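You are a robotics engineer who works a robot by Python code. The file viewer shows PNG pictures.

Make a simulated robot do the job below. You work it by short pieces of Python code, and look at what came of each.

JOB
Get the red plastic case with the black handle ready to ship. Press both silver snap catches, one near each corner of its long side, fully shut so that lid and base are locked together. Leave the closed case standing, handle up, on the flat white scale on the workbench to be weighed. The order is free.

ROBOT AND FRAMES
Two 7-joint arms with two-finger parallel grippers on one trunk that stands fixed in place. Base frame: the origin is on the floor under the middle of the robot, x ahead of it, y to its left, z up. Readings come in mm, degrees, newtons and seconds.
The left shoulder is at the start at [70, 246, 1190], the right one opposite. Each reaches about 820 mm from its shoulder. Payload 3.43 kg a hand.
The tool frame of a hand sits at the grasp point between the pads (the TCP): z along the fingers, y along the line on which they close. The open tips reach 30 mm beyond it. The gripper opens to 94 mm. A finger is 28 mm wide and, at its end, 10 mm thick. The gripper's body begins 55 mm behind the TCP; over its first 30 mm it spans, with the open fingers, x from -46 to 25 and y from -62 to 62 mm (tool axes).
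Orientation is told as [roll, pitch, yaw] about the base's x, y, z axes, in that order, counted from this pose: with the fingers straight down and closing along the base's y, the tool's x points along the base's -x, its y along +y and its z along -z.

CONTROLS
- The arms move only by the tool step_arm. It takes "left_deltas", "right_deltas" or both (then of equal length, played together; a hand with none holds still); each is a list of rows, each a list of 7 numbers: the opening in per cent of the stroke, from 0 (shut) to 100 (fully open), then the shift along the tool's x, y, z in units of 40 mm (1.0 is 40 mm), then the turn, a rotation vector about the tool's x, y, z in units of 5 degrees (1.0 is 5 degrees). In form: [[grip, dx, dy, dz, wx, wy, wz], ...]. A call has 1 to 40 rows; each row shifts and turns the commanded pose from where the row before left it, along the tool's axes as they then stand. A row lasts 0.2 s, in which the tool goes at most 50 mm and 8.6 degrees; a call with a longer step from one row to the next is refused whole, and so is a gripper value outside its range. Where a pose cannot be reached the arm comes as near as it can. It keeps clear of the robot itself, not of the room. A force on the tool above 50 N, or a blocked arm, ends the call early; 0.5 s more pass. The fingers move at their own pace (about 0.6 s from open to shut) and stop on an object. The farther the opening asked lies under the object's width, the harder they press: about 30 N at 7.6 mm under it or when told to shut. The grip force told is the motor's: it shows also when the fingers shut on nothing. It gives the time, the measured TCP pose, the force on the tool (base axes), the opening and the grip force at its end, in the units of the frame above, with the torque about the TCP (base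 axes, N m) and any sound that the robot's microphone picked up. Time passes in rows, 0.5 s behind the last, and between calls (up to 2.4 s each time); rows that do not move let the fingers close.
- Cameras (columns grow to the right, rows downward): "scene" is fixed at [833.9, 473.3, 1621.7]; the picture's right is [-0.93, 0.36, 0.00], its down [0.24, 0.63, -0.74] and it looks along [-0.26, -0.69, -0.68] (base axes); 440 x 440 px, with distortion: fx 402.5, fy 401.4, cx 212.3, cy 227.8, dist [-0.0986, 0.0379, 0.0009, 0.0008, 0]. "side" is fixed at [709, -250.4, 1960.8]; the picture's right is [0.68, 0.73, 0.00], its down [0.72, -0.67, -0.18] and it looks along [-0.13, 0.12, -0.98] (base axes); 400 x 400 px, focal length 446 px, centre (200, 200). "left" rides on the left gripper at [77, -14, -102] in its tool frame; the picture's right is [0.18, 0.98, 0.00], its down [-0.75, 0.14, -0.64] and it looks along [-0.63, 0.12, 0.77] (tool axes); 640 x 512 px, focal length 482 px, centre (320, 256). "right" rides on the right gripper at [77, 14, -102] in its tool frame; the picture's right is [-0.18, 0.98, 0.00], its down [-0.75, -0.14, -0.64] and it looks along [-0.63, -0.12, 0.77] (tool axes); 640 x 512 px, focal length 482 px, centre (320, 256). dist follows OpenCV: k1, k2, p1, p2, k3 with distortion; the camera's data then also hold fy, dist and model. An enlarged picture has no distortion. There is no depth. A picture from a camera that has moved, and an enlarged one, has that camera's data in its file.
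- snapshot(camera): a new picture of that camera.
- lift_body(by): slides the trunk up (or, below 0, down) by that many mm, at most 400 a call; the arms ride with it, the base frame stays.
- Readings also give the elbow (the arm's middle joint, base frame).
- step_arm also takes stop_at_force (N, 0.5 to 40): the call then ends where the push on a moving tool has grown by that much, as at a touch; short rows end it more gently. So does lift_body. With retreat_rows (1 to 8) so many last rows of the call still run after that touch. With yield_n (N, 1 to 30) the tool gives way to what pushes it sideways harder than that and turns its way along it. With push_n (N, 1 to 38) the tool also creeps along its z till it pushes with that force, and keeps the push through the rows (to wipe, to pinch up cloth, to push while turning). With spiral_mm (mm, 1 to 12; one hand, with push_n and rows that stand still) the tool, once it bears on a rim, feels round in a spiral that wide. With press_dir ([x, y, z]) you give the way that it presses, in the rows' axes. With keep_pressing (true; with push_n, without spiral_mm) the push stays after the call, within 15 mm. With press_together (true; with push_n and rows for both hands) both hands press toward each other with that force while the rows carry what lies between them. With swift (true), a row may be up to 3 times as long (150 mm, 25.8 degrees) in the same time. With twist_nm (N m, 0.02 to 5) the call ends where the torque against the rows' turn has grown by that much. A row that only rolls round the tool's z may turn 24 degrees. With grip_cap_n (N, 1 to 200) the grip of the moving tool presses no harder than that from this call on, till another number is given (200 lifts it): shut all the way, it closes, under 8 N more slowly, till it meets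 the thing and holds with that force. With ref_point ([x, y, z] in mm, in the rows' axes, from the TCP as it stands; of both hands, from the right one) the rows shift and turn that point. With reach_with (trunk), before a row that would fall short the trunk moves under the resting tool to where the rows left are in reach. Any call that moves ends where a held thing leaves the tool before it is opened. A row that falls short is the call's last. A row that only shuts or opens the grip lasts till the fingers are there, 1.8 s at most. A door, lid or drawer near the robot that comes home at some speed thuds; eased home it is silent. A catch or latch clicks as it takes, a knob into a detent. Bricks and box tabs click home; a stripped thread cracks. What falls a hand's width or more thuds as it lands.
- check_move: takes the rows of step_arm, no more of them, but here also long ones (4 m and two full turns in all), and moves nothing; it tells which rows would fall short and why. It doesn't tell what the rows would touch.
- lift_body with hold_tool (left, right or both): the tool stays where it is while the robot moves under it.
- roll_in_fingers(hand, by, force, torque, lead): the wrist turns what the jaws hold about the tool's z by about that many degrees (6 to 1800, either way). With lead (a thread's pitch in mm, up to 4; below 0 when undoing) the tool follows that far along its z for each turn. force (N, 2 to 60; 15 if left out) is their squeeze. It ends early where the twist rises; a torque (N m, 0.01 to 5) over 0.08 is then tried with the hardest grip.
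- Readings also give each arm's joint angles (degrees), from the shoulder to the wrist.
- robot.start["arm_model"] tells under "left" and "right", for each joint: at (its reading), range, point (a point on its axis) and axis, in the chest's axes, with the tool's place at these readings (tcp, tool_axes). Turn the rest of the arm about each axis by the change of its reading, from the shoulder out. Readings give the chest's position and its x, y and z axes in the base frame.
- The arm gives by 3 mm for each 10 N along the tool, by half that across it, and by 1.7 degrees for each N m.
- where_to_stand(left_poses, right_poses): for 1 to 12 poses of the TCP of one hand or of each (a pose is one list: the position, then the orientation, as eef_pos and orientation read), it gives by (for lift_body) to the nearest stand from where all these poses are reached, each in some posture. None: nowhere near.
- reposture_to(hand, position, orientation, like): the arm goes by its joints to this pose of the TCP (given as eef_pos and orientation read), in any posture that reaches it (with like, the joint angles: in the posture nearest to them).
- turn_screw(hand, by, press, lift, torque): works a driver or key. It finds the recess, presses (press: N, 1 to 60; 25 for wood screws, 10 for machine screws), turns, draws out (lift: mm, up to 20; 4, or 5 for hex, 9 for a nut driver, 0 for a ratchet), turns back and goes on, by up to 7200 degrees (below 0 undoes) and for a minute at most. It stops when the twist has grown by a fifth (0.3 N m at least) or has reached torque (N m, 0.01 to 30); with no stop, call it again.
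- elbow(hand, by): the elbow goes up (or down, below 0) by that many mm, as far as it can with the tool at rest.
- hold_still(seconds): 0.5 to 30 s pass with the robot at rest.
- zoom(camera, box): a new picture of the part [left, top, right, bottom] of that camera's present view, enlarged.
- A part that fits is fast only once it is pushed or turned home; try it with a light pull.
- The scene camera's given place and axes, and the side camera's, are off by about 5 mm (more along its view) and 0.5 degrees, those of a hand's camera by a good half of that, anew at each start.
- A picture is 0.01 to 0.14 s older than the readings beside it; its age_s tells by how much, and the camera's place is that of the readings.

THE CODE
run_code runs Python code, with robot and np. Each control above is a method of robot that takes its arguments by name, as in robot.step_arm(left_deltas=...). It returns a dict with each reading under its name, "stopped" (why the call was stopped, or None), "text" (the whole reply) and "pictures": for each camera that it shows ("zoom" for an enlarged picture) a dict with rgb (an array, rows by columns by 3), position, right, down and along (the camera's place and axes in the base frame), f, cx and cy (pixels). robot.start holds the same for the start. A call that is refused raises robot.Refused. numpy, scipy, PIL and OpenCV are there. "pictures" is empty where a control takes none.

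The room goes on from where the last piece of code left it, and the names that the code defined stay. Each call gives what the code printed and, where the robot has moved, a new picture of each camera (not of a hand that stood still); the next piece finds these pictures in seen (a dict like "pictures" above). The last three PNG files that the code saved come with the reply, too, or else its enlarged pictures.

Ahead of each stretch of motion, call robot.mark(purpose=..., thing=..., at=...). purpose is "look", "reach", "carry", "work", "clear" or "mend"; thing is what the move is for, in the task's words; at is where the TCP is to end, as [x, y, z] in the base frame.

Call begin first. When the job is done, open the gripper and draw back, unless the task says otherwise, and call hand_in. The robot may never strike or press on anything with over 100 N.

Request:
begin()

```text
The code runs in /workdir/runs/start0.
time_s: 0.0
left_eef_pos: [470.1, 42.9, 1227.9]
left_orientation: [0.0, -0.1, 0.0]
left_ft_force: [0.0, -0.9, -0.5]
left_torque: [0.03, 0.02, 0.02]
left_gripper_width: 94.1
left_grasp_force: 0.1
left_joint angles: [157.4, 3.5, 38.6, 84.4, 12.2, -95.8, 67.5]
left_elbow: [201.5, 248.2, 1447.7]
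right_eef_pos: [405.7, -424.8, 1242.3]
right_orientation: [0.1, 0.0, -0.1]
right_ft_force: [-0.9, 0.2, 0.2]
right_torque: [0.02, 0.03, 0.01]
right_gripper_width: 94.0
right_grasp_force: 0.1
right_joint angles: [162.1, 73.6, 47.8, 99.2, 47.2, 153.6, 138.6]
right_elbow: [119.8, -517.5, 1278.4]
trunk travel left (down, up): [-770.0, 70.0]
chest position: [0.1, -0.4, 1189.3]
chest axes: [[1.0, -0.0004, -0.0001], [0.0004, 1.0, 0.0002], [0.0001, -0.0002, 1.0]]
at 0 s; pictures: scene, right, left, side
```

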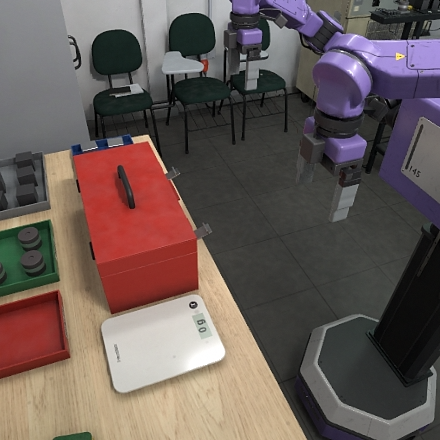

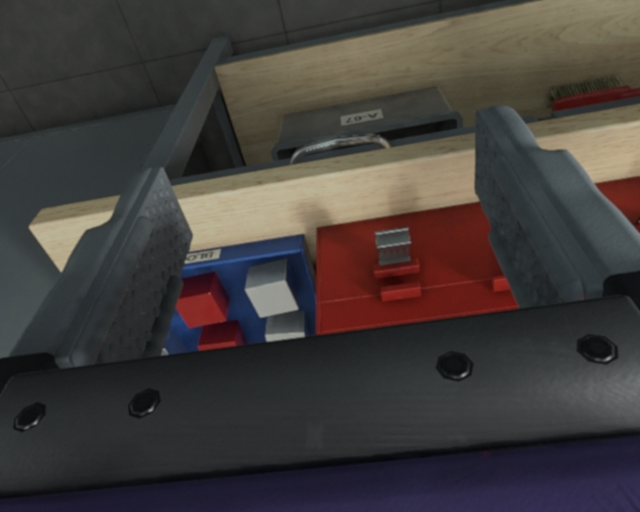

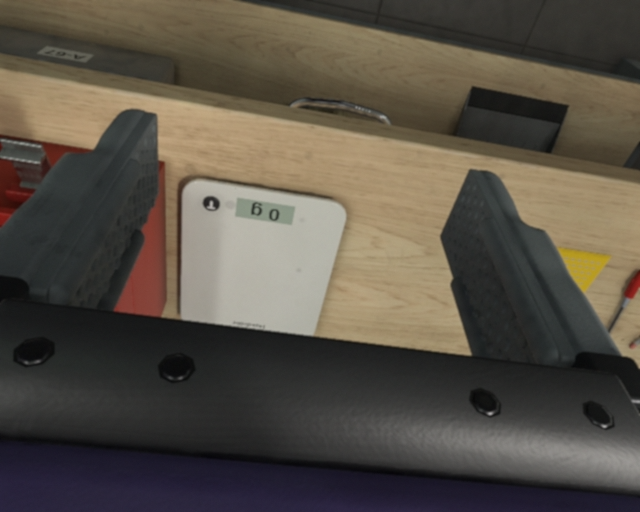

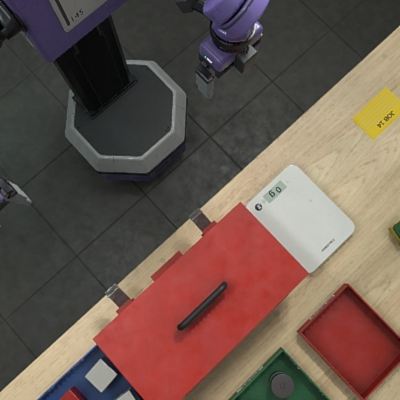

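```python
from PIL import Image
S=robot.start
print(S.keys())
for k,p in S['pictures'].items():
    print(k,{a:(np.round(b,4).tolist() if not isinstance(b,str) else b) for a,b in p.items() if a!='rgb'})
print(S['arm_model'])
z1=robot.zoom(camera='scene',box=[50,120,250,320])
z2=robot.zoom(camera='side',box=[80,160,320,400])
z3=robot.zoom(camera='scene',box=[150,160,230,250])
print(z1['text'])
print({a:b for a,b in z1['pictures']['zoom'].items() if a!='rgb'}, z1['pictures']['zoom']['rgb'].shape)
```

```text
dict_keys(['stopped', 'text', 'time_s', 'left_eef_pos', 'left_orientation', 'left_ft_force', 'left_torque', 'left_gripper_width', 'left_grasp_force', 'left_joint angles', 'left_elbow', 'right_eef_pos', 'right_orientation', 'right_ft_force', 'right_torque', 'right_gripper_width', 'right_grasp_force', 'right_joint angles', 'right_elbow', 'trunk travel left (down, up)', 'chest position', 'chest axes', 'pictures', 'arm_model'])
scene {'position': [833.9, 473.3, 1621.7], 'right': [-0.9337, 0.3581, 0.0], 'down': [0.2418, 0.6305, -0.7376], 'along': [-0.2641, -0.6886, -0.6753], 'f': 402.5, 'cx': 212.3, 'cy': 227.8, 'fy': 401.4, 'dist': [-0.0986, 0.0379, 0.0009, 0.0008, 0.0], 'model': 'radial', 'age_s': 0.031}
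right {'position': [328.6, -410.0, 1343.3], 'right': [0.1851, 0.9827, 0.0019], 'down': [0.7529, -0.143, 0.6425], 'along': [0.6316, -0.1176, -0.7663], 'f': 482.1, 'cx': 320.0, 'cy': 256.0, 'age_s': 0.044}
left {'position': [393.4, 27.7, 1329.4], 'right': [-0.1844, 0.9829, 0.0005], 'down': [0.7529, 0.1409, 0.6428], 'along': [0.6317, 0.1189, -0.766], 'f': 482.1, 'cx': 320.0, 'cy': 256.0, 'age_s': 0.029}
side {'position': [709.0, -250.4, 1960.8], 'right': [0.6792, 0.7339, 0.0], 'down': [0.7223, -0.6684, -0.1775], 'along': [-0.1303, 0.1205, -0.9841], 'f': 446.3, 'cx': 200.0, 'cy': 200.0, 'age_s': 0.032}
{'left': {'at': [157.37, 3.5, 38.62, 84.39, 12.2, -95.8, 67.52], 'range': [[-66.0, 170.0], [-23.0, 147.0], [-147.0, 147.0], [2.0, 144.0], [-164.0, 164.0], [-164.0, 164.0], [-172.0, 172.0]], 'point': [[69.9, 177.3, 0.0], [69.9, 246.5, 0.0], [103.2, 251.8, 80.1], [202.9, 245.7, 258.9], [294.5, 183.6, 268.3], [469.6, 44.0, 228.7], [469.6, 43.9, 173.7]], 'axis': [[0.0, -1.0, 0.0002], [-0.9231, 0.0001, 0.3847], [-0.384, -0.0612, -0.9213], [0.5578, 0.7798, -0.2843], [-0.7698, 0.6141, 0.1739], [-0.8004, -0.3306, 0.5001], [-0.0003, 0.0003, 1.0]], 'slides': [False, False, False, False, False, False, False], 'tcp': [469.6, 43.9, 38.7], 'tool_axes': [[-1.0, 0.0004, -0.0003], [0.0004, 1.0, -0.0003], [0.0003, -0.0003, -1.0]]}, 'right': {'at': [162.14, 73.61, 47.84, 99.24, 47.21, 153.62, 138.58], 'range': [[-66.0, 170.0], [-23.0, 147.0], [-147.0, 147.0], [2.0, 144.0], [-164.0, 164.0], [-164.0, 164.0], [-172.0, 172.0]], 'point': [[69.9, -176.9, 0.1], [69.9, -246.1, 0.1], [77.4, -329.4, 23.5], [120.3, -517.6, 91.9], [216.0, -506.1, 147.2], [405.2, -424.1, 243.2], [405.2, -424.1, 188.2]], 'axis': [[0.0, -1.0, 0.0002], [0.9518, -0.0001, -0.3066], [0.0865, -0.9593, 0.2688], [-0.5083, 0.1896, 0.8401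], [0.8318, 0.3606, 0.4219], [0.5733, 0.6492, -0.4998], [0.0002, 0.0003, -1.0]], 'slides': [False, False, False, False, False, False, False], 'tcp': [405.2, -424.0, 53.2], 'tool_axes': [[-1.0, 0.0005, -0.0002], [0.0005, 1.0, 0.0003], [0.0002, 0.0003, -1.0]]}}
2.15 times; it has an f, cx and cy of its own
{'position': array([ 833.9,  473.3, 1621.7]), 'right': array([-0.9337,  0.3581,  0.    ]), 'down': array([ 0.2418,  0.6305, -0.7376]), 'along': array([-0.2641, -0.6886, -0.6753]), 'f': 863.9, 'cx': 357.6, 'cy': 237.5, 'age_s': 0.031} (440, 440, 3)
at 0 s; pictures: 002_zoom.png, 003_zoom.png, 004_zoom.png
```

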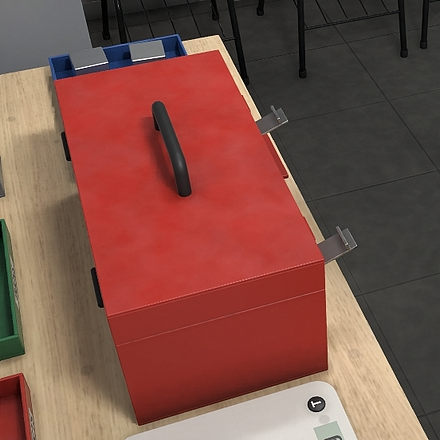

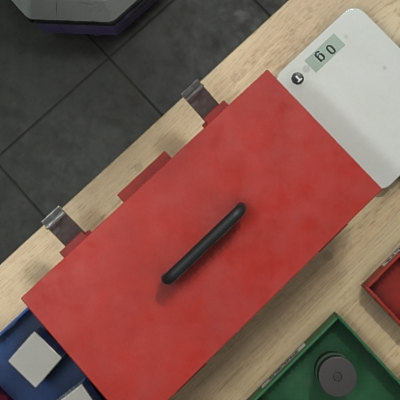

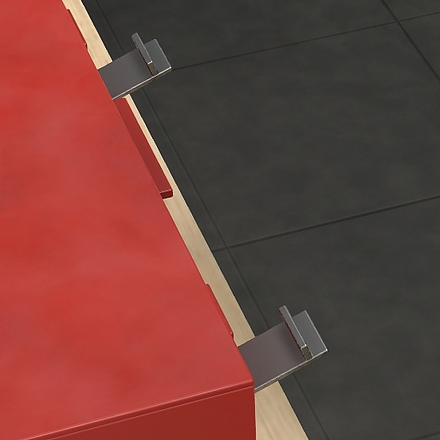

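```python
import cv2
def ray(p,u,v):
    if 'dist' in p and p.get('dist') is not None:
        K=np.array([[p['f'],0,p['cx']],[0,p.get('fy',p['f']),p['cy']],[0,0,1]])
        x,y=cv2.undistortPoints(np.array([[[u,v]]],float),K,np.array(p['dist'],float))[0,0]
    else:
        x=(u-p['cx'])/p['f'];y=(v-p['cy'])/p.get('fy',p['f'])
    d=np.array(p['along'])+x*np.array(p['right'])+y*np.array(p['down'])
    return np.array(p['position'],float),d/np.linalg.norm(d)
def proj(p,X):
    d=np.array(X,float)-np.array(p['position'])
    z=d@np.array(p['along']);x=d@np.array(p['right'])/z;y=d@np.array(p['down'])/z
    if 'dist' in p and p.get('dist') is not None:
        k1,k2,p1,p2,k3=p['dist'];r2=x*x+y*y;s=1+k1*r2+k2*r2*r2
        x,y=x*s+2*p1*x*y+p2*(r2+2*x*x),y*s+p1*(r2+2*y*y)+2*p2*x*y
    return np.array([p['cx']+p['f']*x,p['cy']+p.get('fy',p['f'])*y])
def tri(*obs):
    A=np.zeros((3,3));b=np.zeros(3);R=[]
    for p,u,v in obs:
        o,d=ray(p,u,v);M=np.eye(3)-np.outer(d,d);A+=M;b+=M@o;R.append((o,M))
    X=np.linalg.solve(A,b)
    return np.round(X,1),[round(float(np.linalg.norm(M@(X-o))),1) for o,M in R]
def onz(p,u,v,z):
    o,d=ray(p,u,v);return np.round(o+d*(z-o[2])/d[2],1)
def onx(p,u,v,x):
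    o,d=ray(p,u,v);return np.round(o+d*(x-o[0])/d[0],1)
def Z(cam,box,name,s=2):
    p=dict(robot.zoom(camera=cam,box=box)['pictures']['zoom'])
    im=cv2.resize(p['rgb'],None,fx=s,fy=s,interpolation=cv2.INTER_CUBIC)
    p['rgb']=im;p['f']*=s;p['cx']*=s;p['cy']*=s
    if 'fy' in p:p['fy']*=s
    Image.fromarray(im).save(name+'.png')
    return p
zr=Z('right',[330,200,480,320],'zr',1.5)
zl=Z('left',[0,110,150,230],'zl',1.5)
zs=Z('scene',[50,120,250,320],'zs',2)
```

```text
at 0 s; pictures: zr.png, zl.png, zs.png
```

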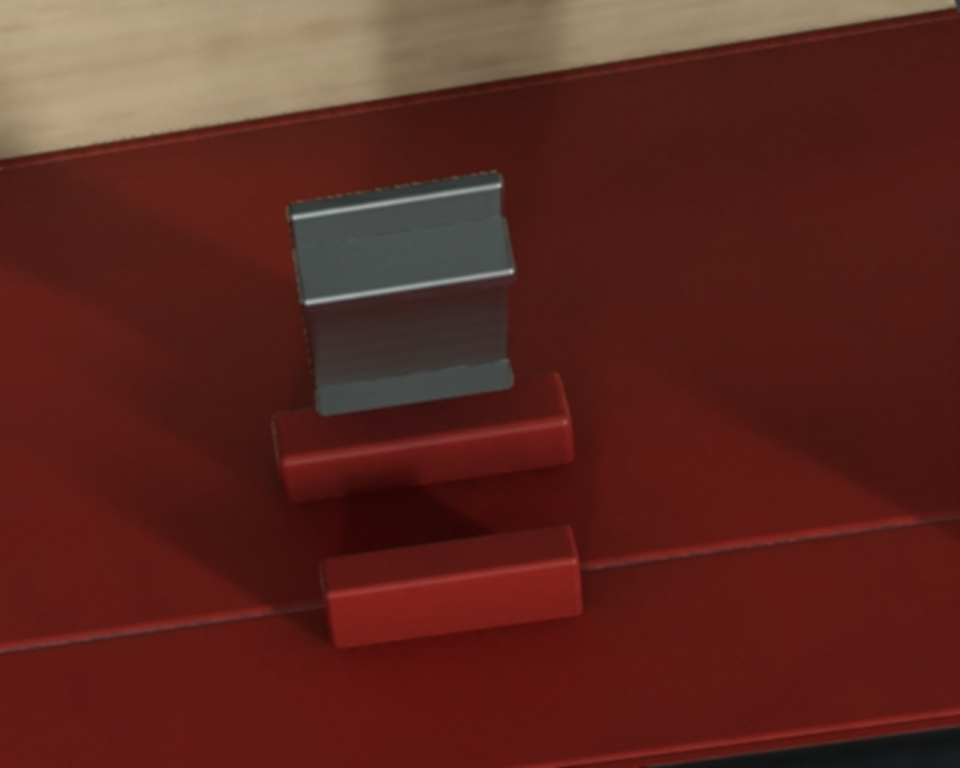

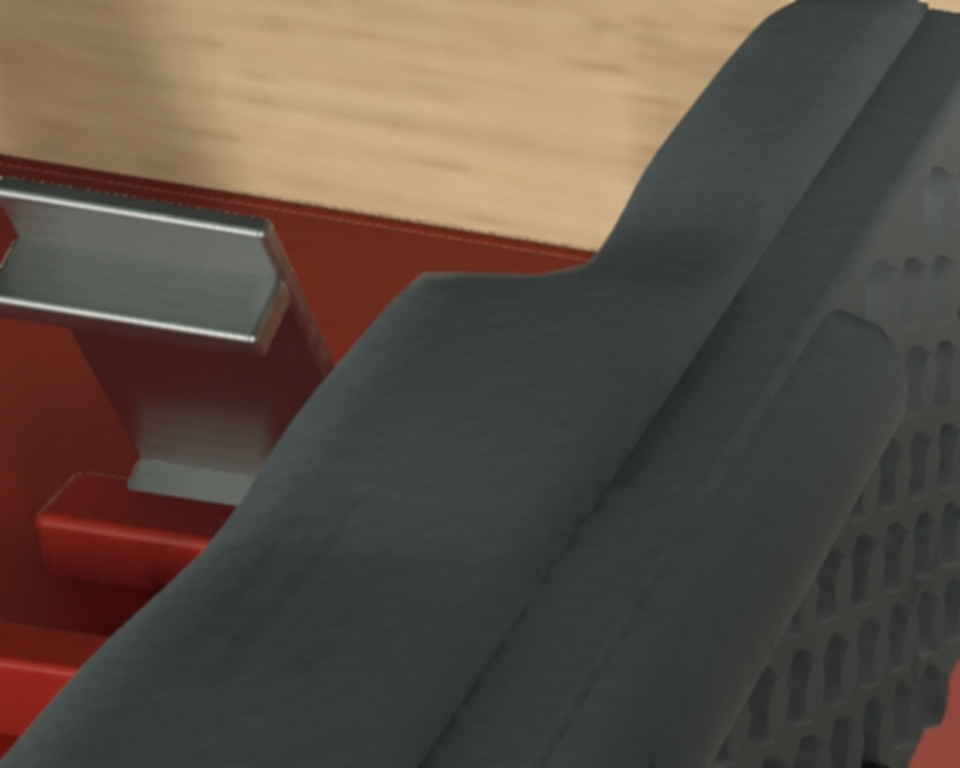

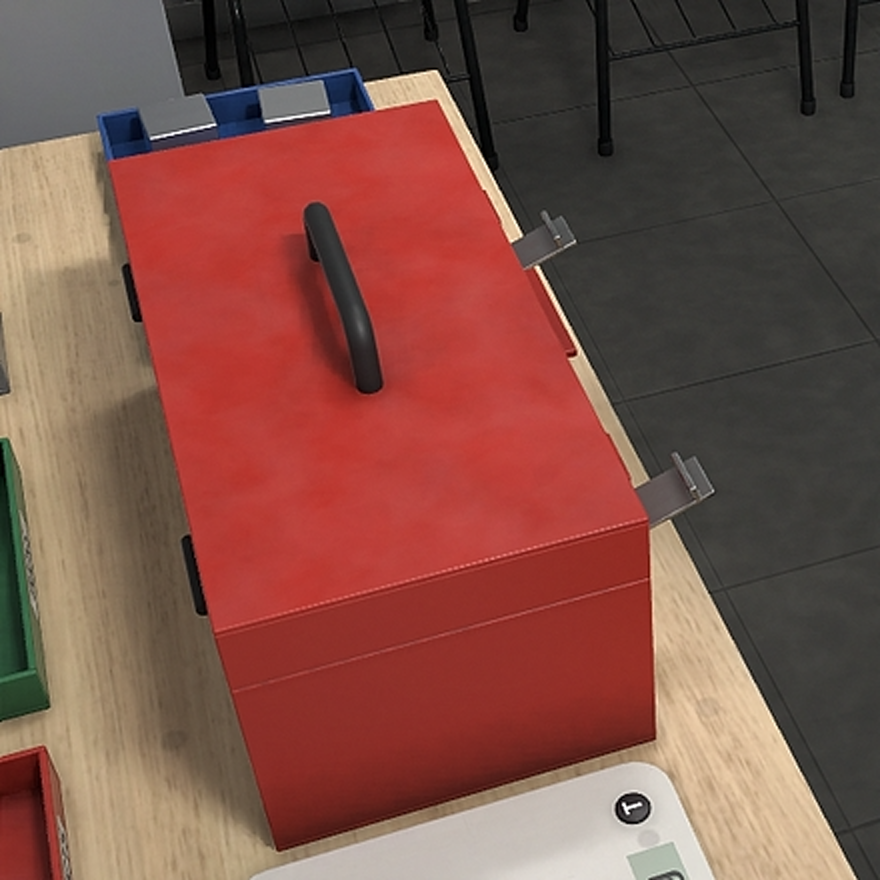

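```python
zt=Z('side',[80,160,320,400],'zt',2.4)
zsc=Z('scene',[85,270,235,420],'zsc',2)
ztc=Z('side',[230,150,370,290],'ztc',2.2)
```

```text
at 0 s; pictures: zt.png, zsc.png, ztc.png
```

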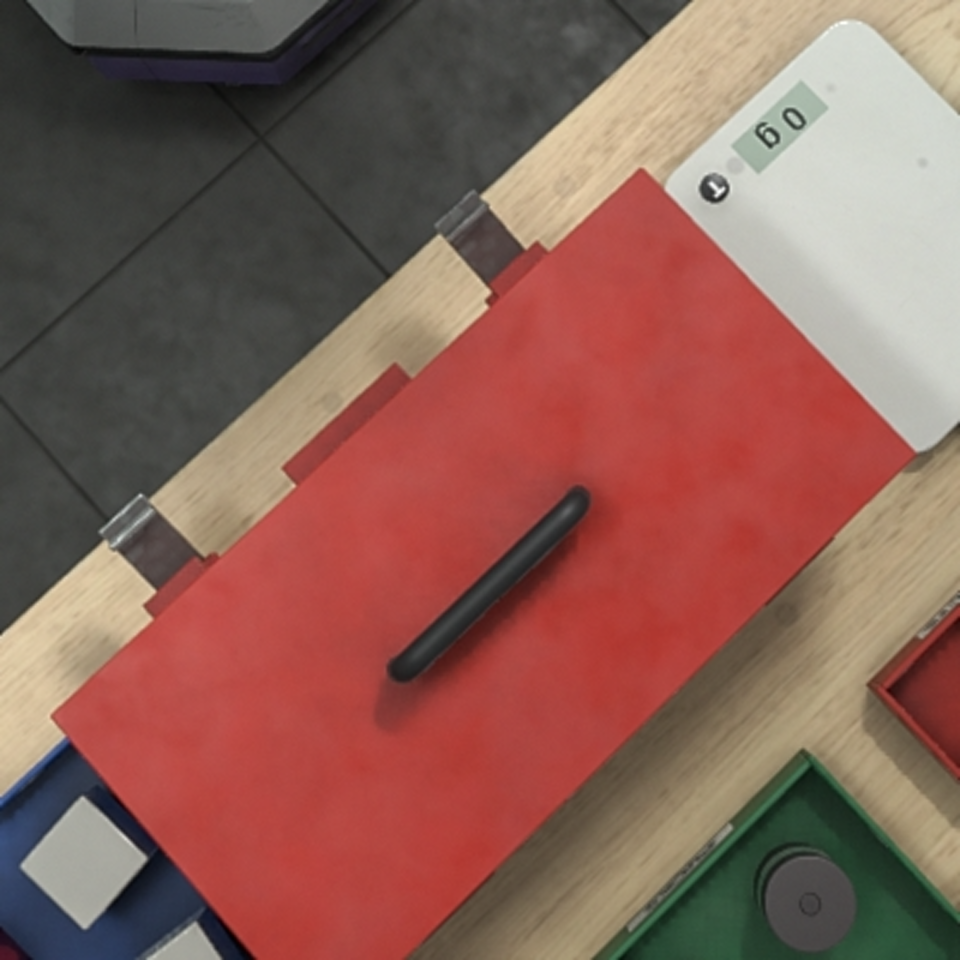

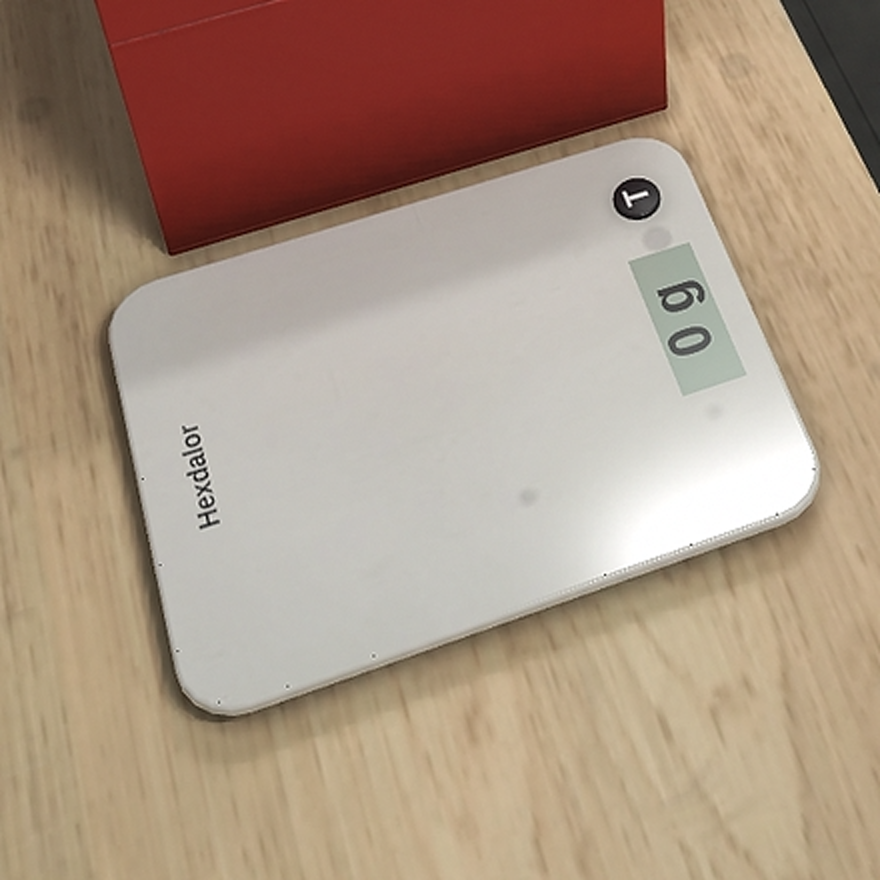

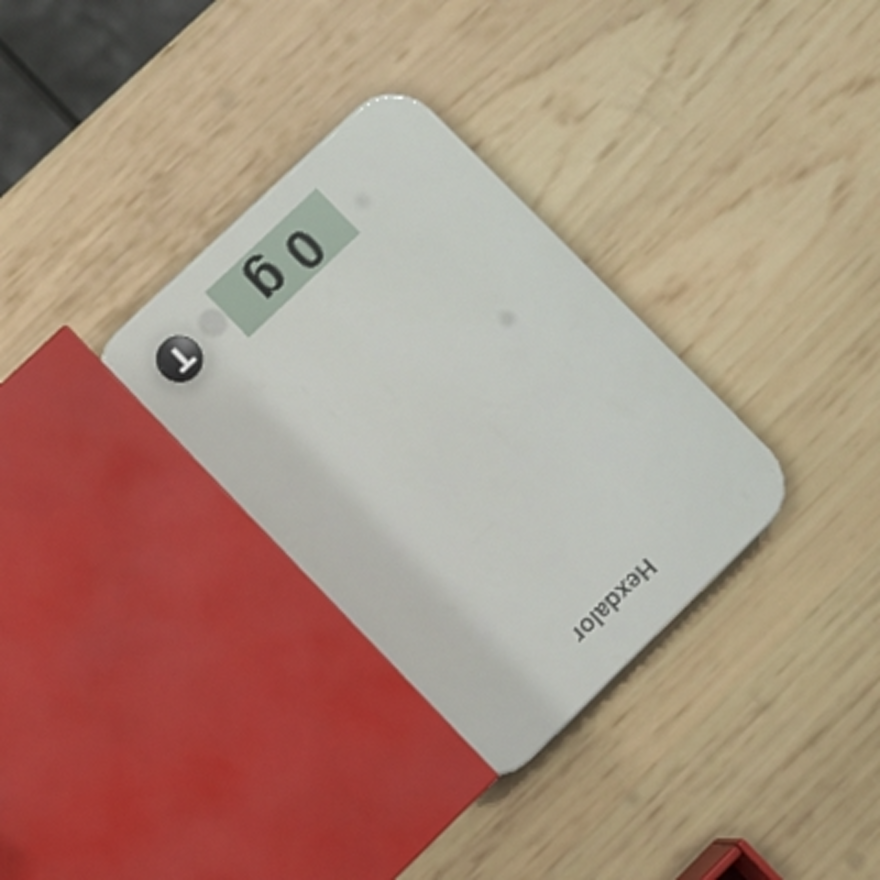

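```python
P=S['pictures']
print('lid FL',tri((zs,648,519),(zt,641,168)))
print('lid BL',tri((zs,216,632),(zt,916,455)))
print('lid FR',tri((zs,437,100),(zt,52,716)))
print('T',tri((zsc,636,198),(ztc,180,358)),tri((zsc,636,198),(ztc,180,358),(P['left'],211,203.5)))
print('spot',tri((zsc,528,497),(ztc,507,318)),tri((zsc,528,497),(ztc,507,318),(P['left'],298.5,270)))
print('disp',tri((zsc,746,375),(ztc,318,189)),tri((zsc,628,261),(ztc,249,337)))
print('catchR tip +y',tri((zs,576,240),(zt,141,494)),tri((zs,576,240),(zt,141,494),(zr,501,180)))
print('catchR tip -y',tri((zs,562,215),(zt,101,533)),tri((zs,562,215),(zt,101,533),(zr,290,214)))
print('catchL tip +y',tri((zs,715,489),(zt,473,191)),tri((zs,715,489),(zt,473,191),(zl,268,230)))
print('catchL tip -y',tri((zs,696,456),(zt,436,226)))
zr2=Z('right',[260,180,560,420],'zr2',1.5)
zl2=Z('left',[120,140,370,340],'zl2',1.5)
zh=Z('scene',[90,150,165,225],'zh',2)
```

```text
lid FL (array([ 651.5,  -82.8, 1059.1]), [2.8, 2.8])
lid BL (array([ 850.8,  -82.3, 1059.5]), [4.0, 4.0])
lid FR (array([ 652.6, -477.5, 1066.8]), [2.3, 2.3])
T (array([680.8, -32.1, 914.2]), [3.5, 3.5]) (array([682. , -31.1, 918. ]), [3.1, 4.7, 2.0])
spot (array([754.8,  70.8, 910.4]), [4.1, 4.1]) (array([755.9,  71.3, 916. ]), [3.9, 5.6, 2.7])
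disp (array([669.1,  53.1, 911.1]), [3.1, 3.1]) (array([692.7,  -7. , 912.8]), [3.5, 3.5])
catchR tip +y (array([ 594.6, -385.8, 1006.6]), [2.1, 2.1]) (array([ 593.5, -383.7, 1005.8]), [3.9, 2.0, 4.5])
catchR tip -y (array([ 595.2, -414.1, 1007.4]), [1.7, 1.7]) (array([ 594. , -412.5, 1005.9]), [3.7, 1.6, 4.4])
catchL tip +y (array([ 593.8, -147.9, 1002.4]), [1.8, 1.8]) (array([ 594.7, -146.2, 1003.3]), [1.6, 2.9, 2.5])
catchL tip -y (array([ 594.3, -175.6, 1002.6]), [1.7, 1.7])
at 0 s; pictures: zr2.png, zl2.png, zh.png
```

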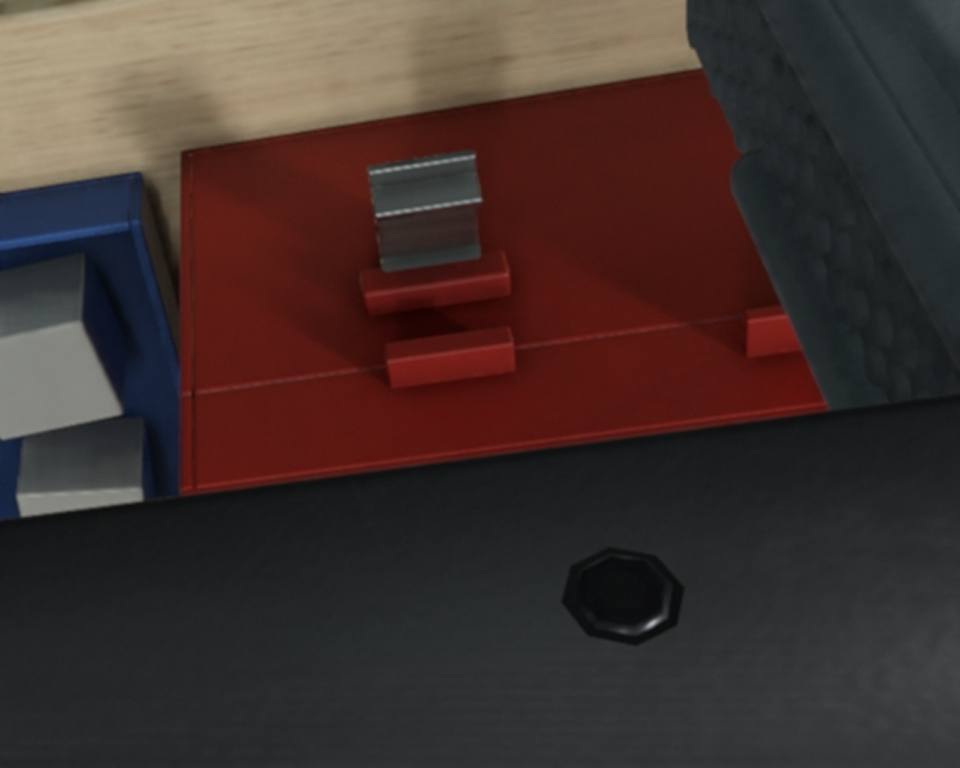

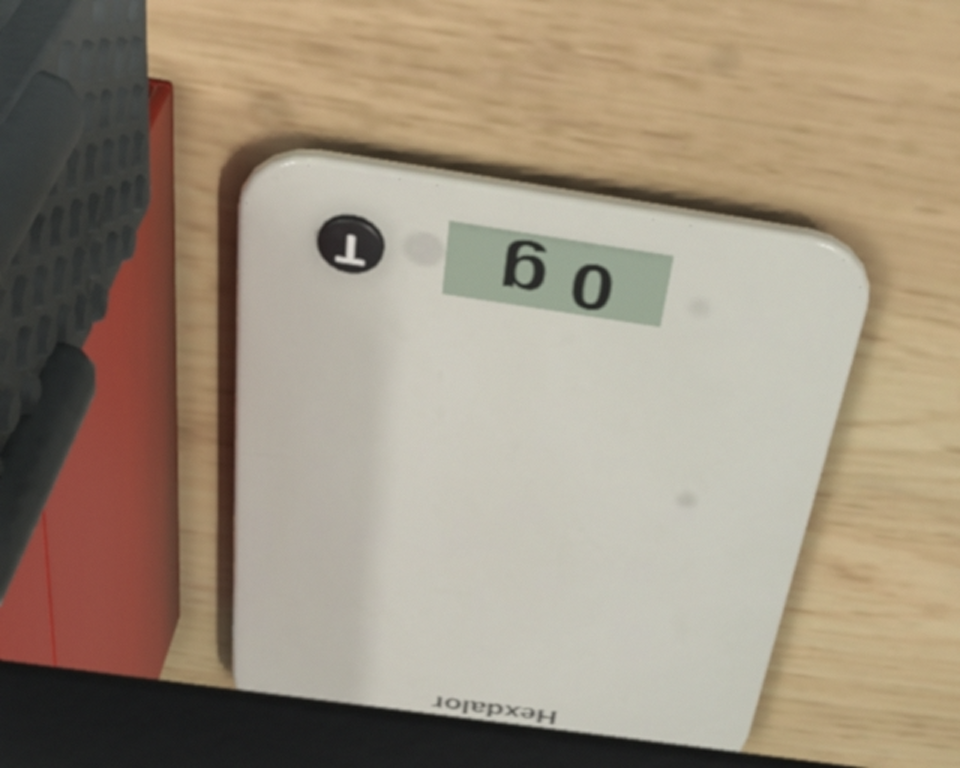

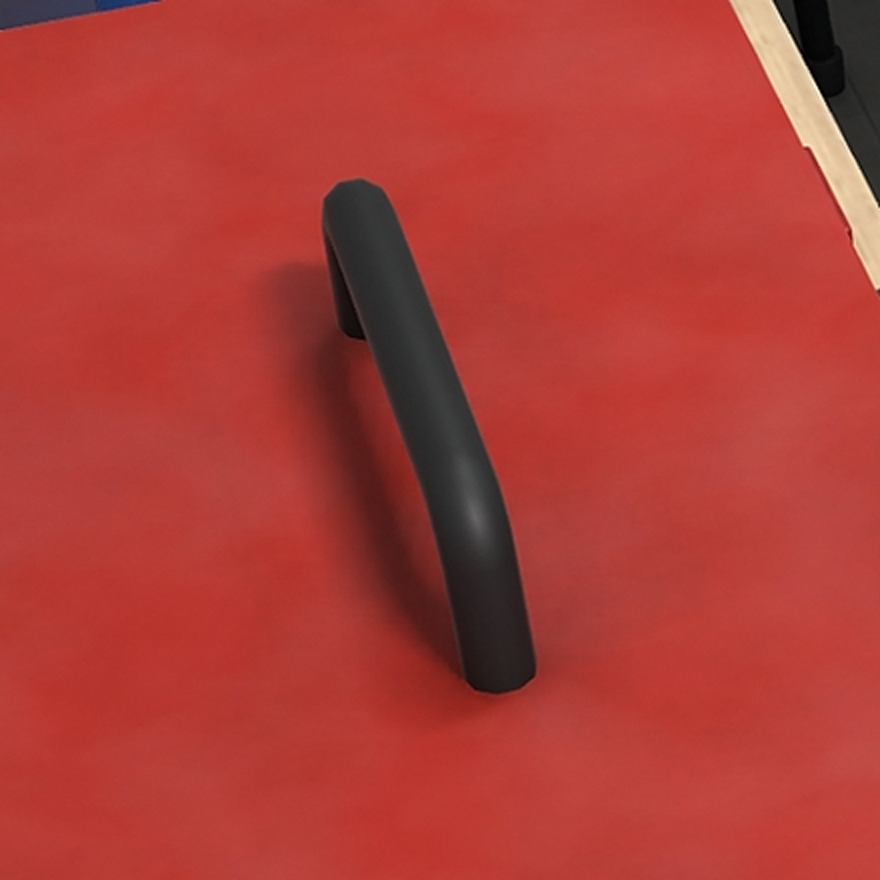

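```python
from scipy.optimize import least_squares
from scipy.spatial.transform import Rotation as Rot
cams=['scene','side','left','right']
def corr(p,c):
    q=dict(p);R=Rot.from_rotvec(np.radians(c[3:])).as_matrix()
    q['position']=np.array(p['position'])+c[:3]
    for k in('right','down','along'):q[k]=R@np.array(p[k])
    return q
names=['cx','cy','yaw','W','L','z0','z1','zs','zsc','cd','cw','tx','tz','hx','hz']
x0=dict(cx=751,cy=-280,yaw=0,W=200,L=395,z0=895,z1=1060,zs=1025,zsc=915,cd=119,cw=14,tx=57,tz=1004,hx=45,hz=1015)
def cp(m,a,b,z):
    c,s=np.cos(np.radians(m['yaw'])),np.sin(np.radians(m['yaw']))
    return np.array([m['cx']+c*a-s*b,m['cy']+s*a+c*b,z])
def cor(n,lev):
    return lambda m:cp(m,(-.5 if n[0]=='F' else .5)*m['W'],(.5 if n[1]=='L' else -.5)*m['L'],m[lev])
def tip(sd,e,k='t'):
    return lambda m:cp(m,-m['W']/2-m[k+'x'],sd*m['cd']+e*m['cw'],m[k+'z'])
O=[('scene',zs,cor('FL','z1'),648,519),('scene',zs,cor('BL','z1'),216,632),('scene',zs,cor('FR','z1'),437,100),('scene',zs,cor('BR','z1'),109,161),
('scene',zs,cor('FL','z0'),656,740),('scene',zs,cor('BL','z0'),277,850),('scene',zs,cor('FL','zs'),650,578),('scene',zs,cor('BL','zs'),233,692),
('side',zt,cor('FL','z1'),641,168),('side',zt,cor('BL','z1'),916,455),('side',zt,cor('FR','z1'),52,716),
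('right',zr2,cor('FR','z0'),181,152),('right',zr2,cor('FR','zs'),180,394),
('left',zl2,cor('FL','z0'),173,81),('left',zl2,cor('BL','z0'),180,620),
('scene',zs,tip(-1,1),576,240),('side',zt,tip(-1,1),141,494),('right',zr,tip(-1,1),501,180),
('scene',zs,tip(-1,-1),562,215),('side',zt,tip(-1,-1),101,533),('right',zr,tip(-1,-1),290,214),
('scene',zs,tip(1,1),715,489),('side',zt,tip(1,1),473,191),('left',zl,tip(1,1),268,230),
('scene',zs,tip(1,-1),696,456),('side',zt,tip(1,-1),436,226),
('right',zr,tip(-1,1,'h'),514,271),('right',zr,tip(-1,-1,'h'),303,302),('left',zl,tip(1,1,'h'),257,340)]
free={'spot':[('scene',zsc,528,497),('side',ztc,507,318),('left',zl2,686,499)],
'd1':[('scene',zsc,746,375),('side',ztc,318,189),('left',zl2,673,256)],
'd2':[('scene',zsc,628,261),('side',ztc,249,337),('left',zl2,442,293)],
'd3':[('scene',zsc,690,242),('side',ztc,206,292),('left',zl2,450,220)],
'd4':[('scene',zsc,681,396),('side',ztc,360,232),('left',zl2,661,327)]}
for k,ob in free.items():
    X,_=tri(*[o[1:] for o in ob]);x0[k+'x']=X[0];x0[k+'y']=X[1];names+=[k+'x',k+'y']
    for o in ob:O.append((o[0],o[1],(lambda m,k=k:np.array([m[k+'x'],m[k+'y'],m['zsc']])),o[2],o[3]))
def res(v):
    m=dict(zip(names,v[24:]));C={c:v[6*i:6*i+6] for i,c in enumerate(cams)};r=[]
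    for c,p,f,u,w in O:
        r+=list((proj(corr(p,C[c]),f(m))-[u,w])/p['f']*450/0.5)
    for c in cams:
        s=1 if c in('scene','side') else .6
        r+=list(C[c][:3]/(3.5*s))+list(C[c][3:]/(.33*s))
    return np.array(r)
sol=least_squares(res,np.r_[np.zeros(24),[x0[n] for n in names]],loss='soft_l1')
m=dict(zip(names,sol.x[24:]));C={c:sol.x[6*i:6*i+6] for i,c in enumerate(cams)}
sd=np.sqrt(np.diag(np.linalg.inv(sol.jac.T@sol.jac)))[24:]
print({k:(round(v,1),round(s,1)) for (k,v),s in zip(m.items(),sd)});print({k:v.round(2) for k,v in C.items()});print(res(sol.x).round(1))
```

```text
{'cx': (np.float64(752.0), np.float64(2.6)), 'cy': (np.float64(-276.5), np.float64(2.3)), 'yaw': (np.float64(-0.2), np.float64(0.2)), 'W': (np.float64(198.8), np.float64(1.3)), 'L': (np.float64(398.9), np.float64(2.3)), 'z0': (np.float64(899.2), np.float64(3.7)), 'z1': (np.float64(1059.6), np.float64(3.0)), 'zs': (np.float64(1020.1), np.float64(3.0)), 'zsc': (np.float64(915.3), np.float64(3.5)), 'cd': (np.float64(120.1), np.float64(0.8)), 'cw': (np.float64(14.6), np.float64(0.2)), 'tx': (np.float64(57.7), np.float64(0.6)), 'tz': (np.float64(1001.0), np.float64(3.1)), 'hx': (np.float64(47.1), np.float64(0.9)), 'hz': (np.float64(1007.7), np.float64(3.1)), 'spotx': (np.float64(756.8), np.float64(2.7)), 'spoty': (np.float64(75.6), np.float64(2.7)), 'd1x': (np.float64(671.5), np.float64(2.3)), 'd1y': (np.float64(58.3), np.float64(2.6)), 'd2x': (np.float64(694.9), np.float64(2.4)), 'd2y': (np.float64(-1.7), np.float64(2.5)), 'd3x': (np.float64(670.9), np.float64(2.3)), 'd3y': (np.float64(-1.4), np.float64(2.5)), 'd4x': (np.float64(695.3), np.float64(2.4)), 'd4y': (np.float64(58.4), np.float64(2.6))}
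{'scene': array([-1.98, -4.3 , -3.3 ,  0.35,  0.05, -0.05]), 'side': array([ 0.74,  2.25,  4.08,  0.11, -0.17, -0.33]), 'left': array([-0.27,  1.9 , -0.07,  0.13,  0.23,  0.15]), 'right': array([ 0.66, -1.31, -0.02,  0.01,  0.02, -0.11])}
[ 0.5  0.1 -0.5  0.2  0.  -0.  -0.3  0.2 -0.  -1.3  0.4 -0.1  0.4  0.1
 -0.4 -0.3  0.4 -0.   0.4 -0.3 -0.   0.3  0.1 -0.5 -0.1 -0.1 -0.2  1.2
 -0.  -1.6  0.1  0.5  0.3  0.  -0.   0.6  0.1  0.3 -0.6 -0.3  0.1 -0.2
  0.1  1.2  0.2 -0.7 -0.3  0.2 -0.2  0.1 -0.9 -0.2 -0.3  0.2  0.   0.
  0.  -0.2  0.1 -0.6  0.2  0.2  0.3  0.2 -0.2 -0.2 -0.3  0.   0.3  0.1
 -0.1 -0.  -0.   0.4  0.2 -0.2 -0.4  0.1 -0.3  0.1  0.2 -0.2  0.4  0.
  0.5  0.4 -0.1 -0.1 -0.6 -1.2 -0.9  1.1  0.1 -0.2  0.2  0.6  1.2  0.3
 -0.5 -1.  -0.1  0.9 -0.   0.7  1.2  0.8  0.3 -0.6 -0.   0.1  0.1 -0.5]
at 0 s; pictures: none, as the robot has not moved
```

```python
def ony(p,u,v,y):
    o,d=ray(p,u,v);return np.round(o+d*(y-o[1])/d[1],1)
cz=lambda p,c:corr(p,C[c])
R_=cz(zr,'right');L_=cz(zl,'left')
xf=m['cx']-m['W']/2-0.4
print('block wall top',onx(R_,290,502,xf),onx(R_,573,460,xf))
a=onx(R_,290,502,xf)[2]
print('block front top',onz(R_,281,460,a),onz(R_,571,420,a))
b=onz(R_,281,460,a)[0]
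print('block front bot',onx(R_,272,416,b),onx(R_,560,373,b))
print('keeper wall top',onx(R_,336,647,xf),onx(R_,582,612,xf))
a=onx(R_,336,647,xf)[2]
print('keeper front top',onz(R_,326,594,a),onz(R_,578,560,a))
b=onz(R_,326,594,a)[0]
print('keeper front bot',onx(R_,321,560,b),onx(R_,572,526,b))
yl=m['cy']+m['cd']-m['cw']+0.4
print('hinge L',ony(L_,128,487,yl),ony(L_,139,458,yl), 'plate',ony(L_,75,332,yl),ony(L_,17,238,yl))
for x in (636,640,644): print('hinge R',onx(R_,318,412,x),onx(R_,316,390,x))
Hs=cz(zh,'scene');Ts=cz(zt,'side')
print('handle feet',onz(Hs,500,668,m['z1']),onz(Hs,465,670,m['z1']),onz(Hs,536,665,m['z1']),onz(Hs,365,322,m['z1']))
print('bar',onx(Hs,415,370,752),onx(Hs,357,212,752),onx(Hs,465,505,752))
for z in(1085,1095): print(onz(Ts,578,499,z),onz(Ts,401,669,z))
Sc=cz(zsc,'scene');Tc=cz(ztc,'side');L2=cz(zl2,'left')
z=m['zsc']
print('T',onz(Sc,636,198,z+1),onz(Tc,180,358,z+1),onz(L2,351,244,z+1),tri((Sc,636,198),(Tc,180,358),(L2,351,244)))
print('T edge',onz(L2,318,243,z),onz(L2,384,246,z))
print('front',onz(Tc,125,332,z),onz(Tc,355,112,z),onz(Sc,690,175,z),onz(Sc,812,450,z))
print('left',onz(Tc,430,110,z),onz(Tc,770,452,z),onz(Sc,260,703,z),onz(Sc,780,516,z))
print('back',onz(Tc,770,525,z),onz(Tc,525,764,z),onz(Sc,110,340,z),onz(Sc,178,660,z))
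print('right',onz(Sc,150,282,z),onz(Sc,610,143,z))
s0=cz(P['scene'],'scene');t0=cz(P['side'],'side')
print('bench edge',onz(t0,0,392,900),onz(t0,400,26,900))
print('red tray',[onz(t0,u,v,930) for u,v in[(346,283),(298,331),(366,399)]],[onz(s0,u,v,930) for u,v in[(59,290),(69,352)]])
print(tri((t0,346,283),(s0,69,352)),tri((t0,298,331),(s0,59,290)))
print('green tray',tri((t0,281,348),(s0,59,275)))
print('yellow',[onz(t0,u,v,900) for u,v in[(353,119),(388,87),(374,139)]])
print('green thing',onz(t0,390,230,920),onz(s0,90,433,920))
a=Z('scene',[0,220,220,440],'a',2);b=Z('side',[240,60,400,400],'b',2);c=Z('left',[400,130,640,380],'c',1.3)
```

```text
block wall top [ 652.2 -417.2  997.4] [ 652.2 -374.4  996.8]
block front top [ 643.4 -417.6  997.4] [ 643.6 -374.3  997.4]
block front bot [ 643.4 -418.1  987.2] [ 643.4 -374.2  986.8]
keeper wall top [ 652.2 -413.4 1029. ] [ 652.2 -378.1 1028.6]
keeper front top [ 641.3 -413.7 1029. ] [ 641.3 -378.2 1029. ]
keeper front bot [ 641.3 -413.7 1022. ] [ 641.3 -377.9 1022.1]
hinge L [ 642.7 -170.6  990.1] [ 640.7 -170.6  986.3] plate [ 618.5 -170.6  993.3] [ 602.2 -170.6 1000. ]
hinge R [ 636.  -411.1  996.1] [ 636.  -410.9  991.1]
hinge R [ 640.  -411.1  991.6] [ 640.  -410.9  986.5]
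hinge R [ 644.  -411.1  987.1] [ 644.  -410.9  982. ]
handle feet [ 752.3 -218.6 1059.6] [ 758.6 -220.3 1059.6] [ 745.8 -217.  1059.6] [ 753.6 -338.  1059.6]
bar [ 752.  -275.6 1089.6] [ 752.  -329.5 1091.7] [ 752.  -232.  1088.5]
[ 750.7 -217.4 1085. ] [ 750.6 -333.9 1085. ]
[ 750.2 -217.7 1095. ] [ 750.2 -332.9 1095. ]
T [683.1 -26.5 916.3] [682.4 -26.4 916.3] [682.8 -26.7 916.3] (array([682.8, -26.6, 916.3]), [0.3, 0.3, 0.1])
T edge [684.8 -35.5 915.3] [682.5 -18.2 915.3]
front [661.  -34.5 915.3] [659.9  90.3 915.3] [660.2 -30.  915.3] [660.8  94.1 915.3]
left [679.1 112.  915.3] [860.2 111.3 915.3] [856.6 113.8 915.3] [680.1 113.  915.3]
back [879.2  91.2 915.3] [878.3 -39.5 915.3] [878.6 -35.8 915.3] [878.   90.6 915.3]
right [860.8 -55.2 915.3] [683.8 -55.3 915.3]
bench edge [ 585.8 -742.8  900. ] [592.4 581.9 900. ]
red tray [array([944.7,  -6.8, 930. ]), array([ 944.1, -162.1,  930. ]), array([1146.5, -155.6,  930. ])] [array([ 948.1, -156.6,  930. ]), array([945.6,   5.4, 930. ])]
(array([947.8,  -3.7, 916.6]), [0.1, 0.1]) (array([ 947.3, -161.6,  924. ]), [1.8, 1.8])
green tray (array([ 946.7, -215.2,  915.5]), [0.5, 0.5])
yellow [array([684.1, 306.5, 900. ]), array([686.1, 433.9, 900. ]), array([755.8, 306.8, 900. ])]
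green thing [933.1 160.2 920. ] [933.5 166.6 920. ]
at 0 s; pictures: a.png, b.png, c.png
```

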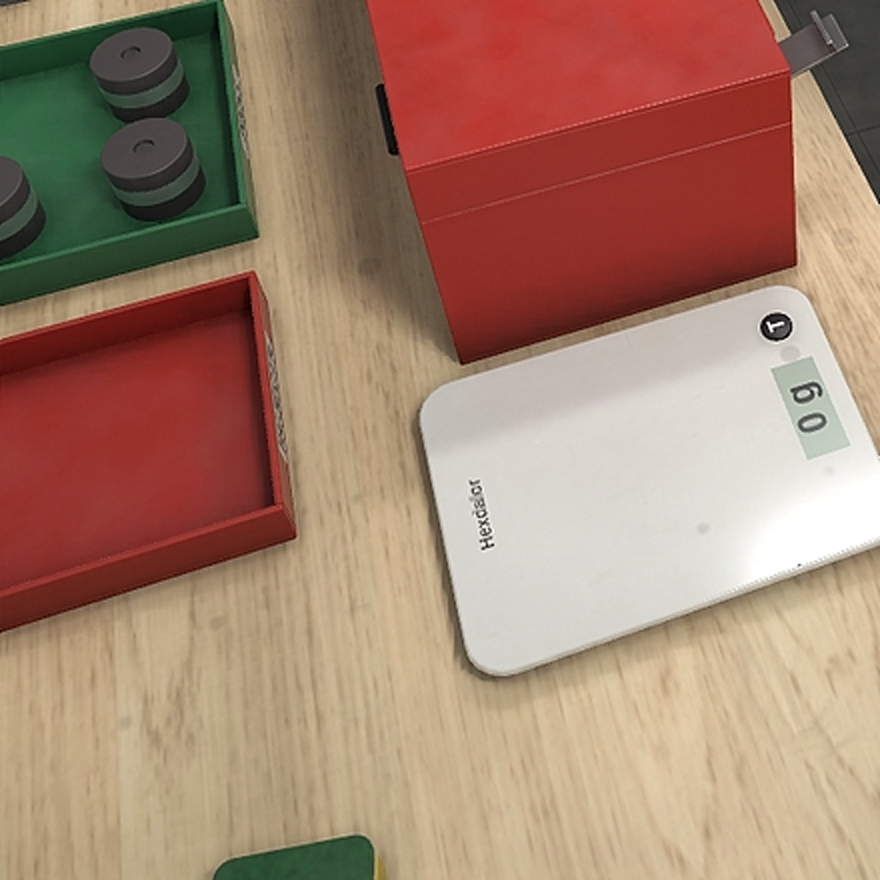

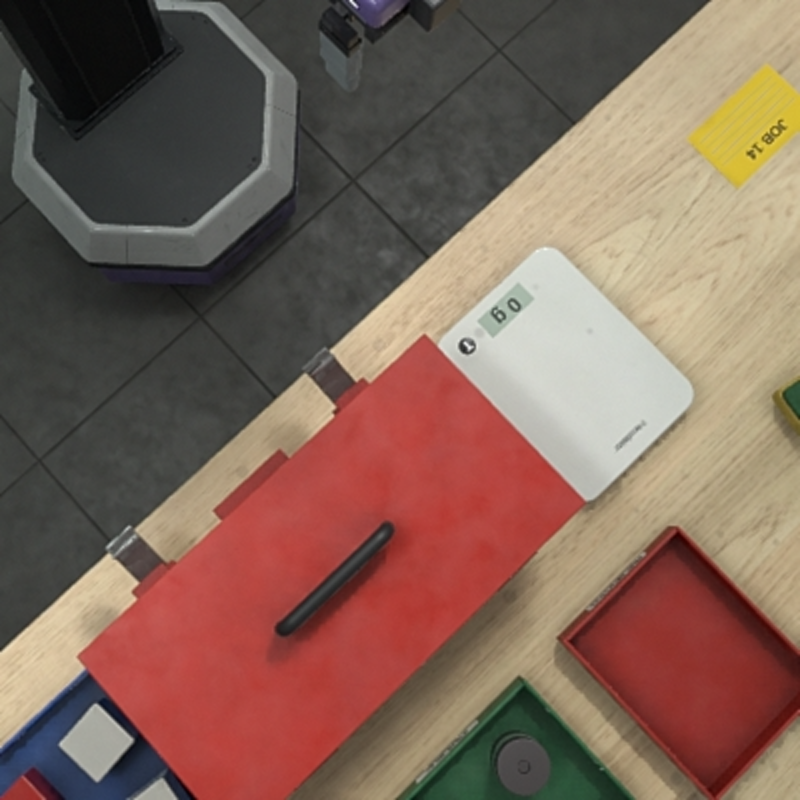

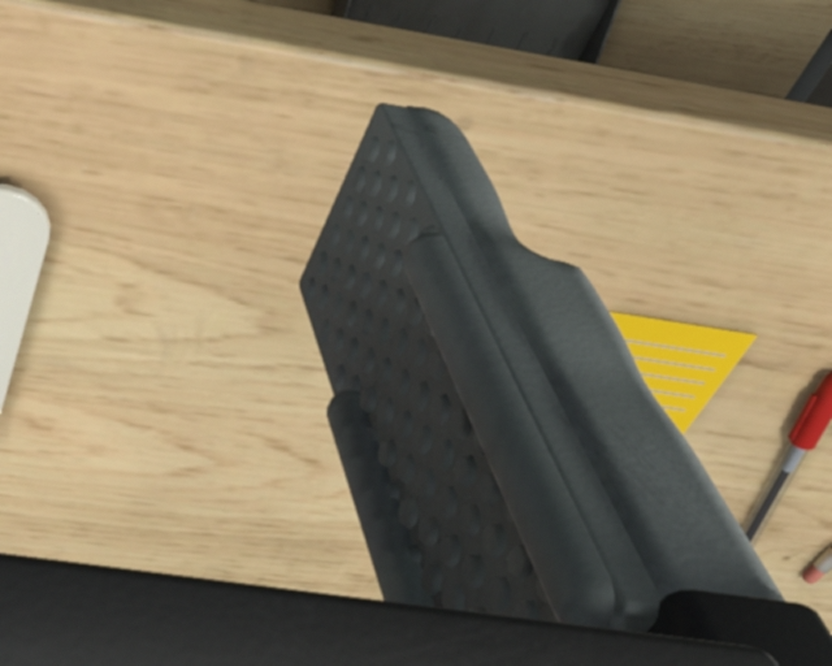

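```python
R0=np.diag([-1.,1,-1])
def RM(o):return Rot.from_euler('xyz',o,degrees=True).as_matrix()@R0
def OR(R):return Rot.from_matrix(R@R0).as_euler('xyz',degrees=True)
st=dict(S)
def pose(h):return np.array(st[h+'_eef_pos'],float),RM(st[h+'_orientation'])
p,R=pose('left');c_=cz(c,'left')
for uv in[(381,104),(301,284),(412,245),(332,400)]:
    print(R.T@(ony(c_,*uv,p[1]+47)-p))
# handle height
for y in(-328,-332,-336):print(ony(Hs,357,179,y))
def Rh(phi,beta,sg):
    f,b=np.radians([phi,beta]);z=np.array([np.cos(b)*np.sin(f),np.sin(b),-np.cos(b)*np.cos(f)])
    y=sg*np.array([np.cos(f),0,np.sin(f)]);return np.c_[np.cross(y,z),y,z]
for phi in(40,45,50,55):
  for beta in(10,20):
    for sg in(1,-1):
        Rg=Rh(phi,beta,sg);ps=[list(np.array(q)-16*Rg[:,2])+list(OR(Rg)) for q in([752,-276,1090],[801,24,1130],[801,24,1105])]
        r=robot.where_to_stand(right_poses=[[float(x) for x in q] for q in ps]);print(phi,beta,sg,r['text'][:150])
a=Z('scene',[270,100,400,230],'a',2);b=Z('scene',[200,0,300,100],'b',2);c2=Z('side',[170,0,280,110],'c',2)
```

```text
[12.2530394  47.         30.37866069]
[-14.74674494  47.          30.52578441]
[ 7.31587137 47.          9.08724524]
[-15.98304595  47.           9.72791048]
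[ 751.  -328.  1100.2]
[ 750.6 -332.  1097.6]
[ 750.2 -336.  1095. ]
40 10 1 by: None
40 10 -1 by: None
40 20 1 by: None
40 20 -1 by: None
45 10 1 by: None
45 10 -1 by: None
45 20 1 by: None
45 20 -1 by: None
50 10 1 by: None
50 10 -1 by: None
50 20 1 by: None
50 20 -1 by: None
55 10 1 by: None
55 10 -1 by: None
55 20 1 by: None
55 20 -1 by: None
at 0 s; pictures: scene, side, a.png, b.png, c.png
```

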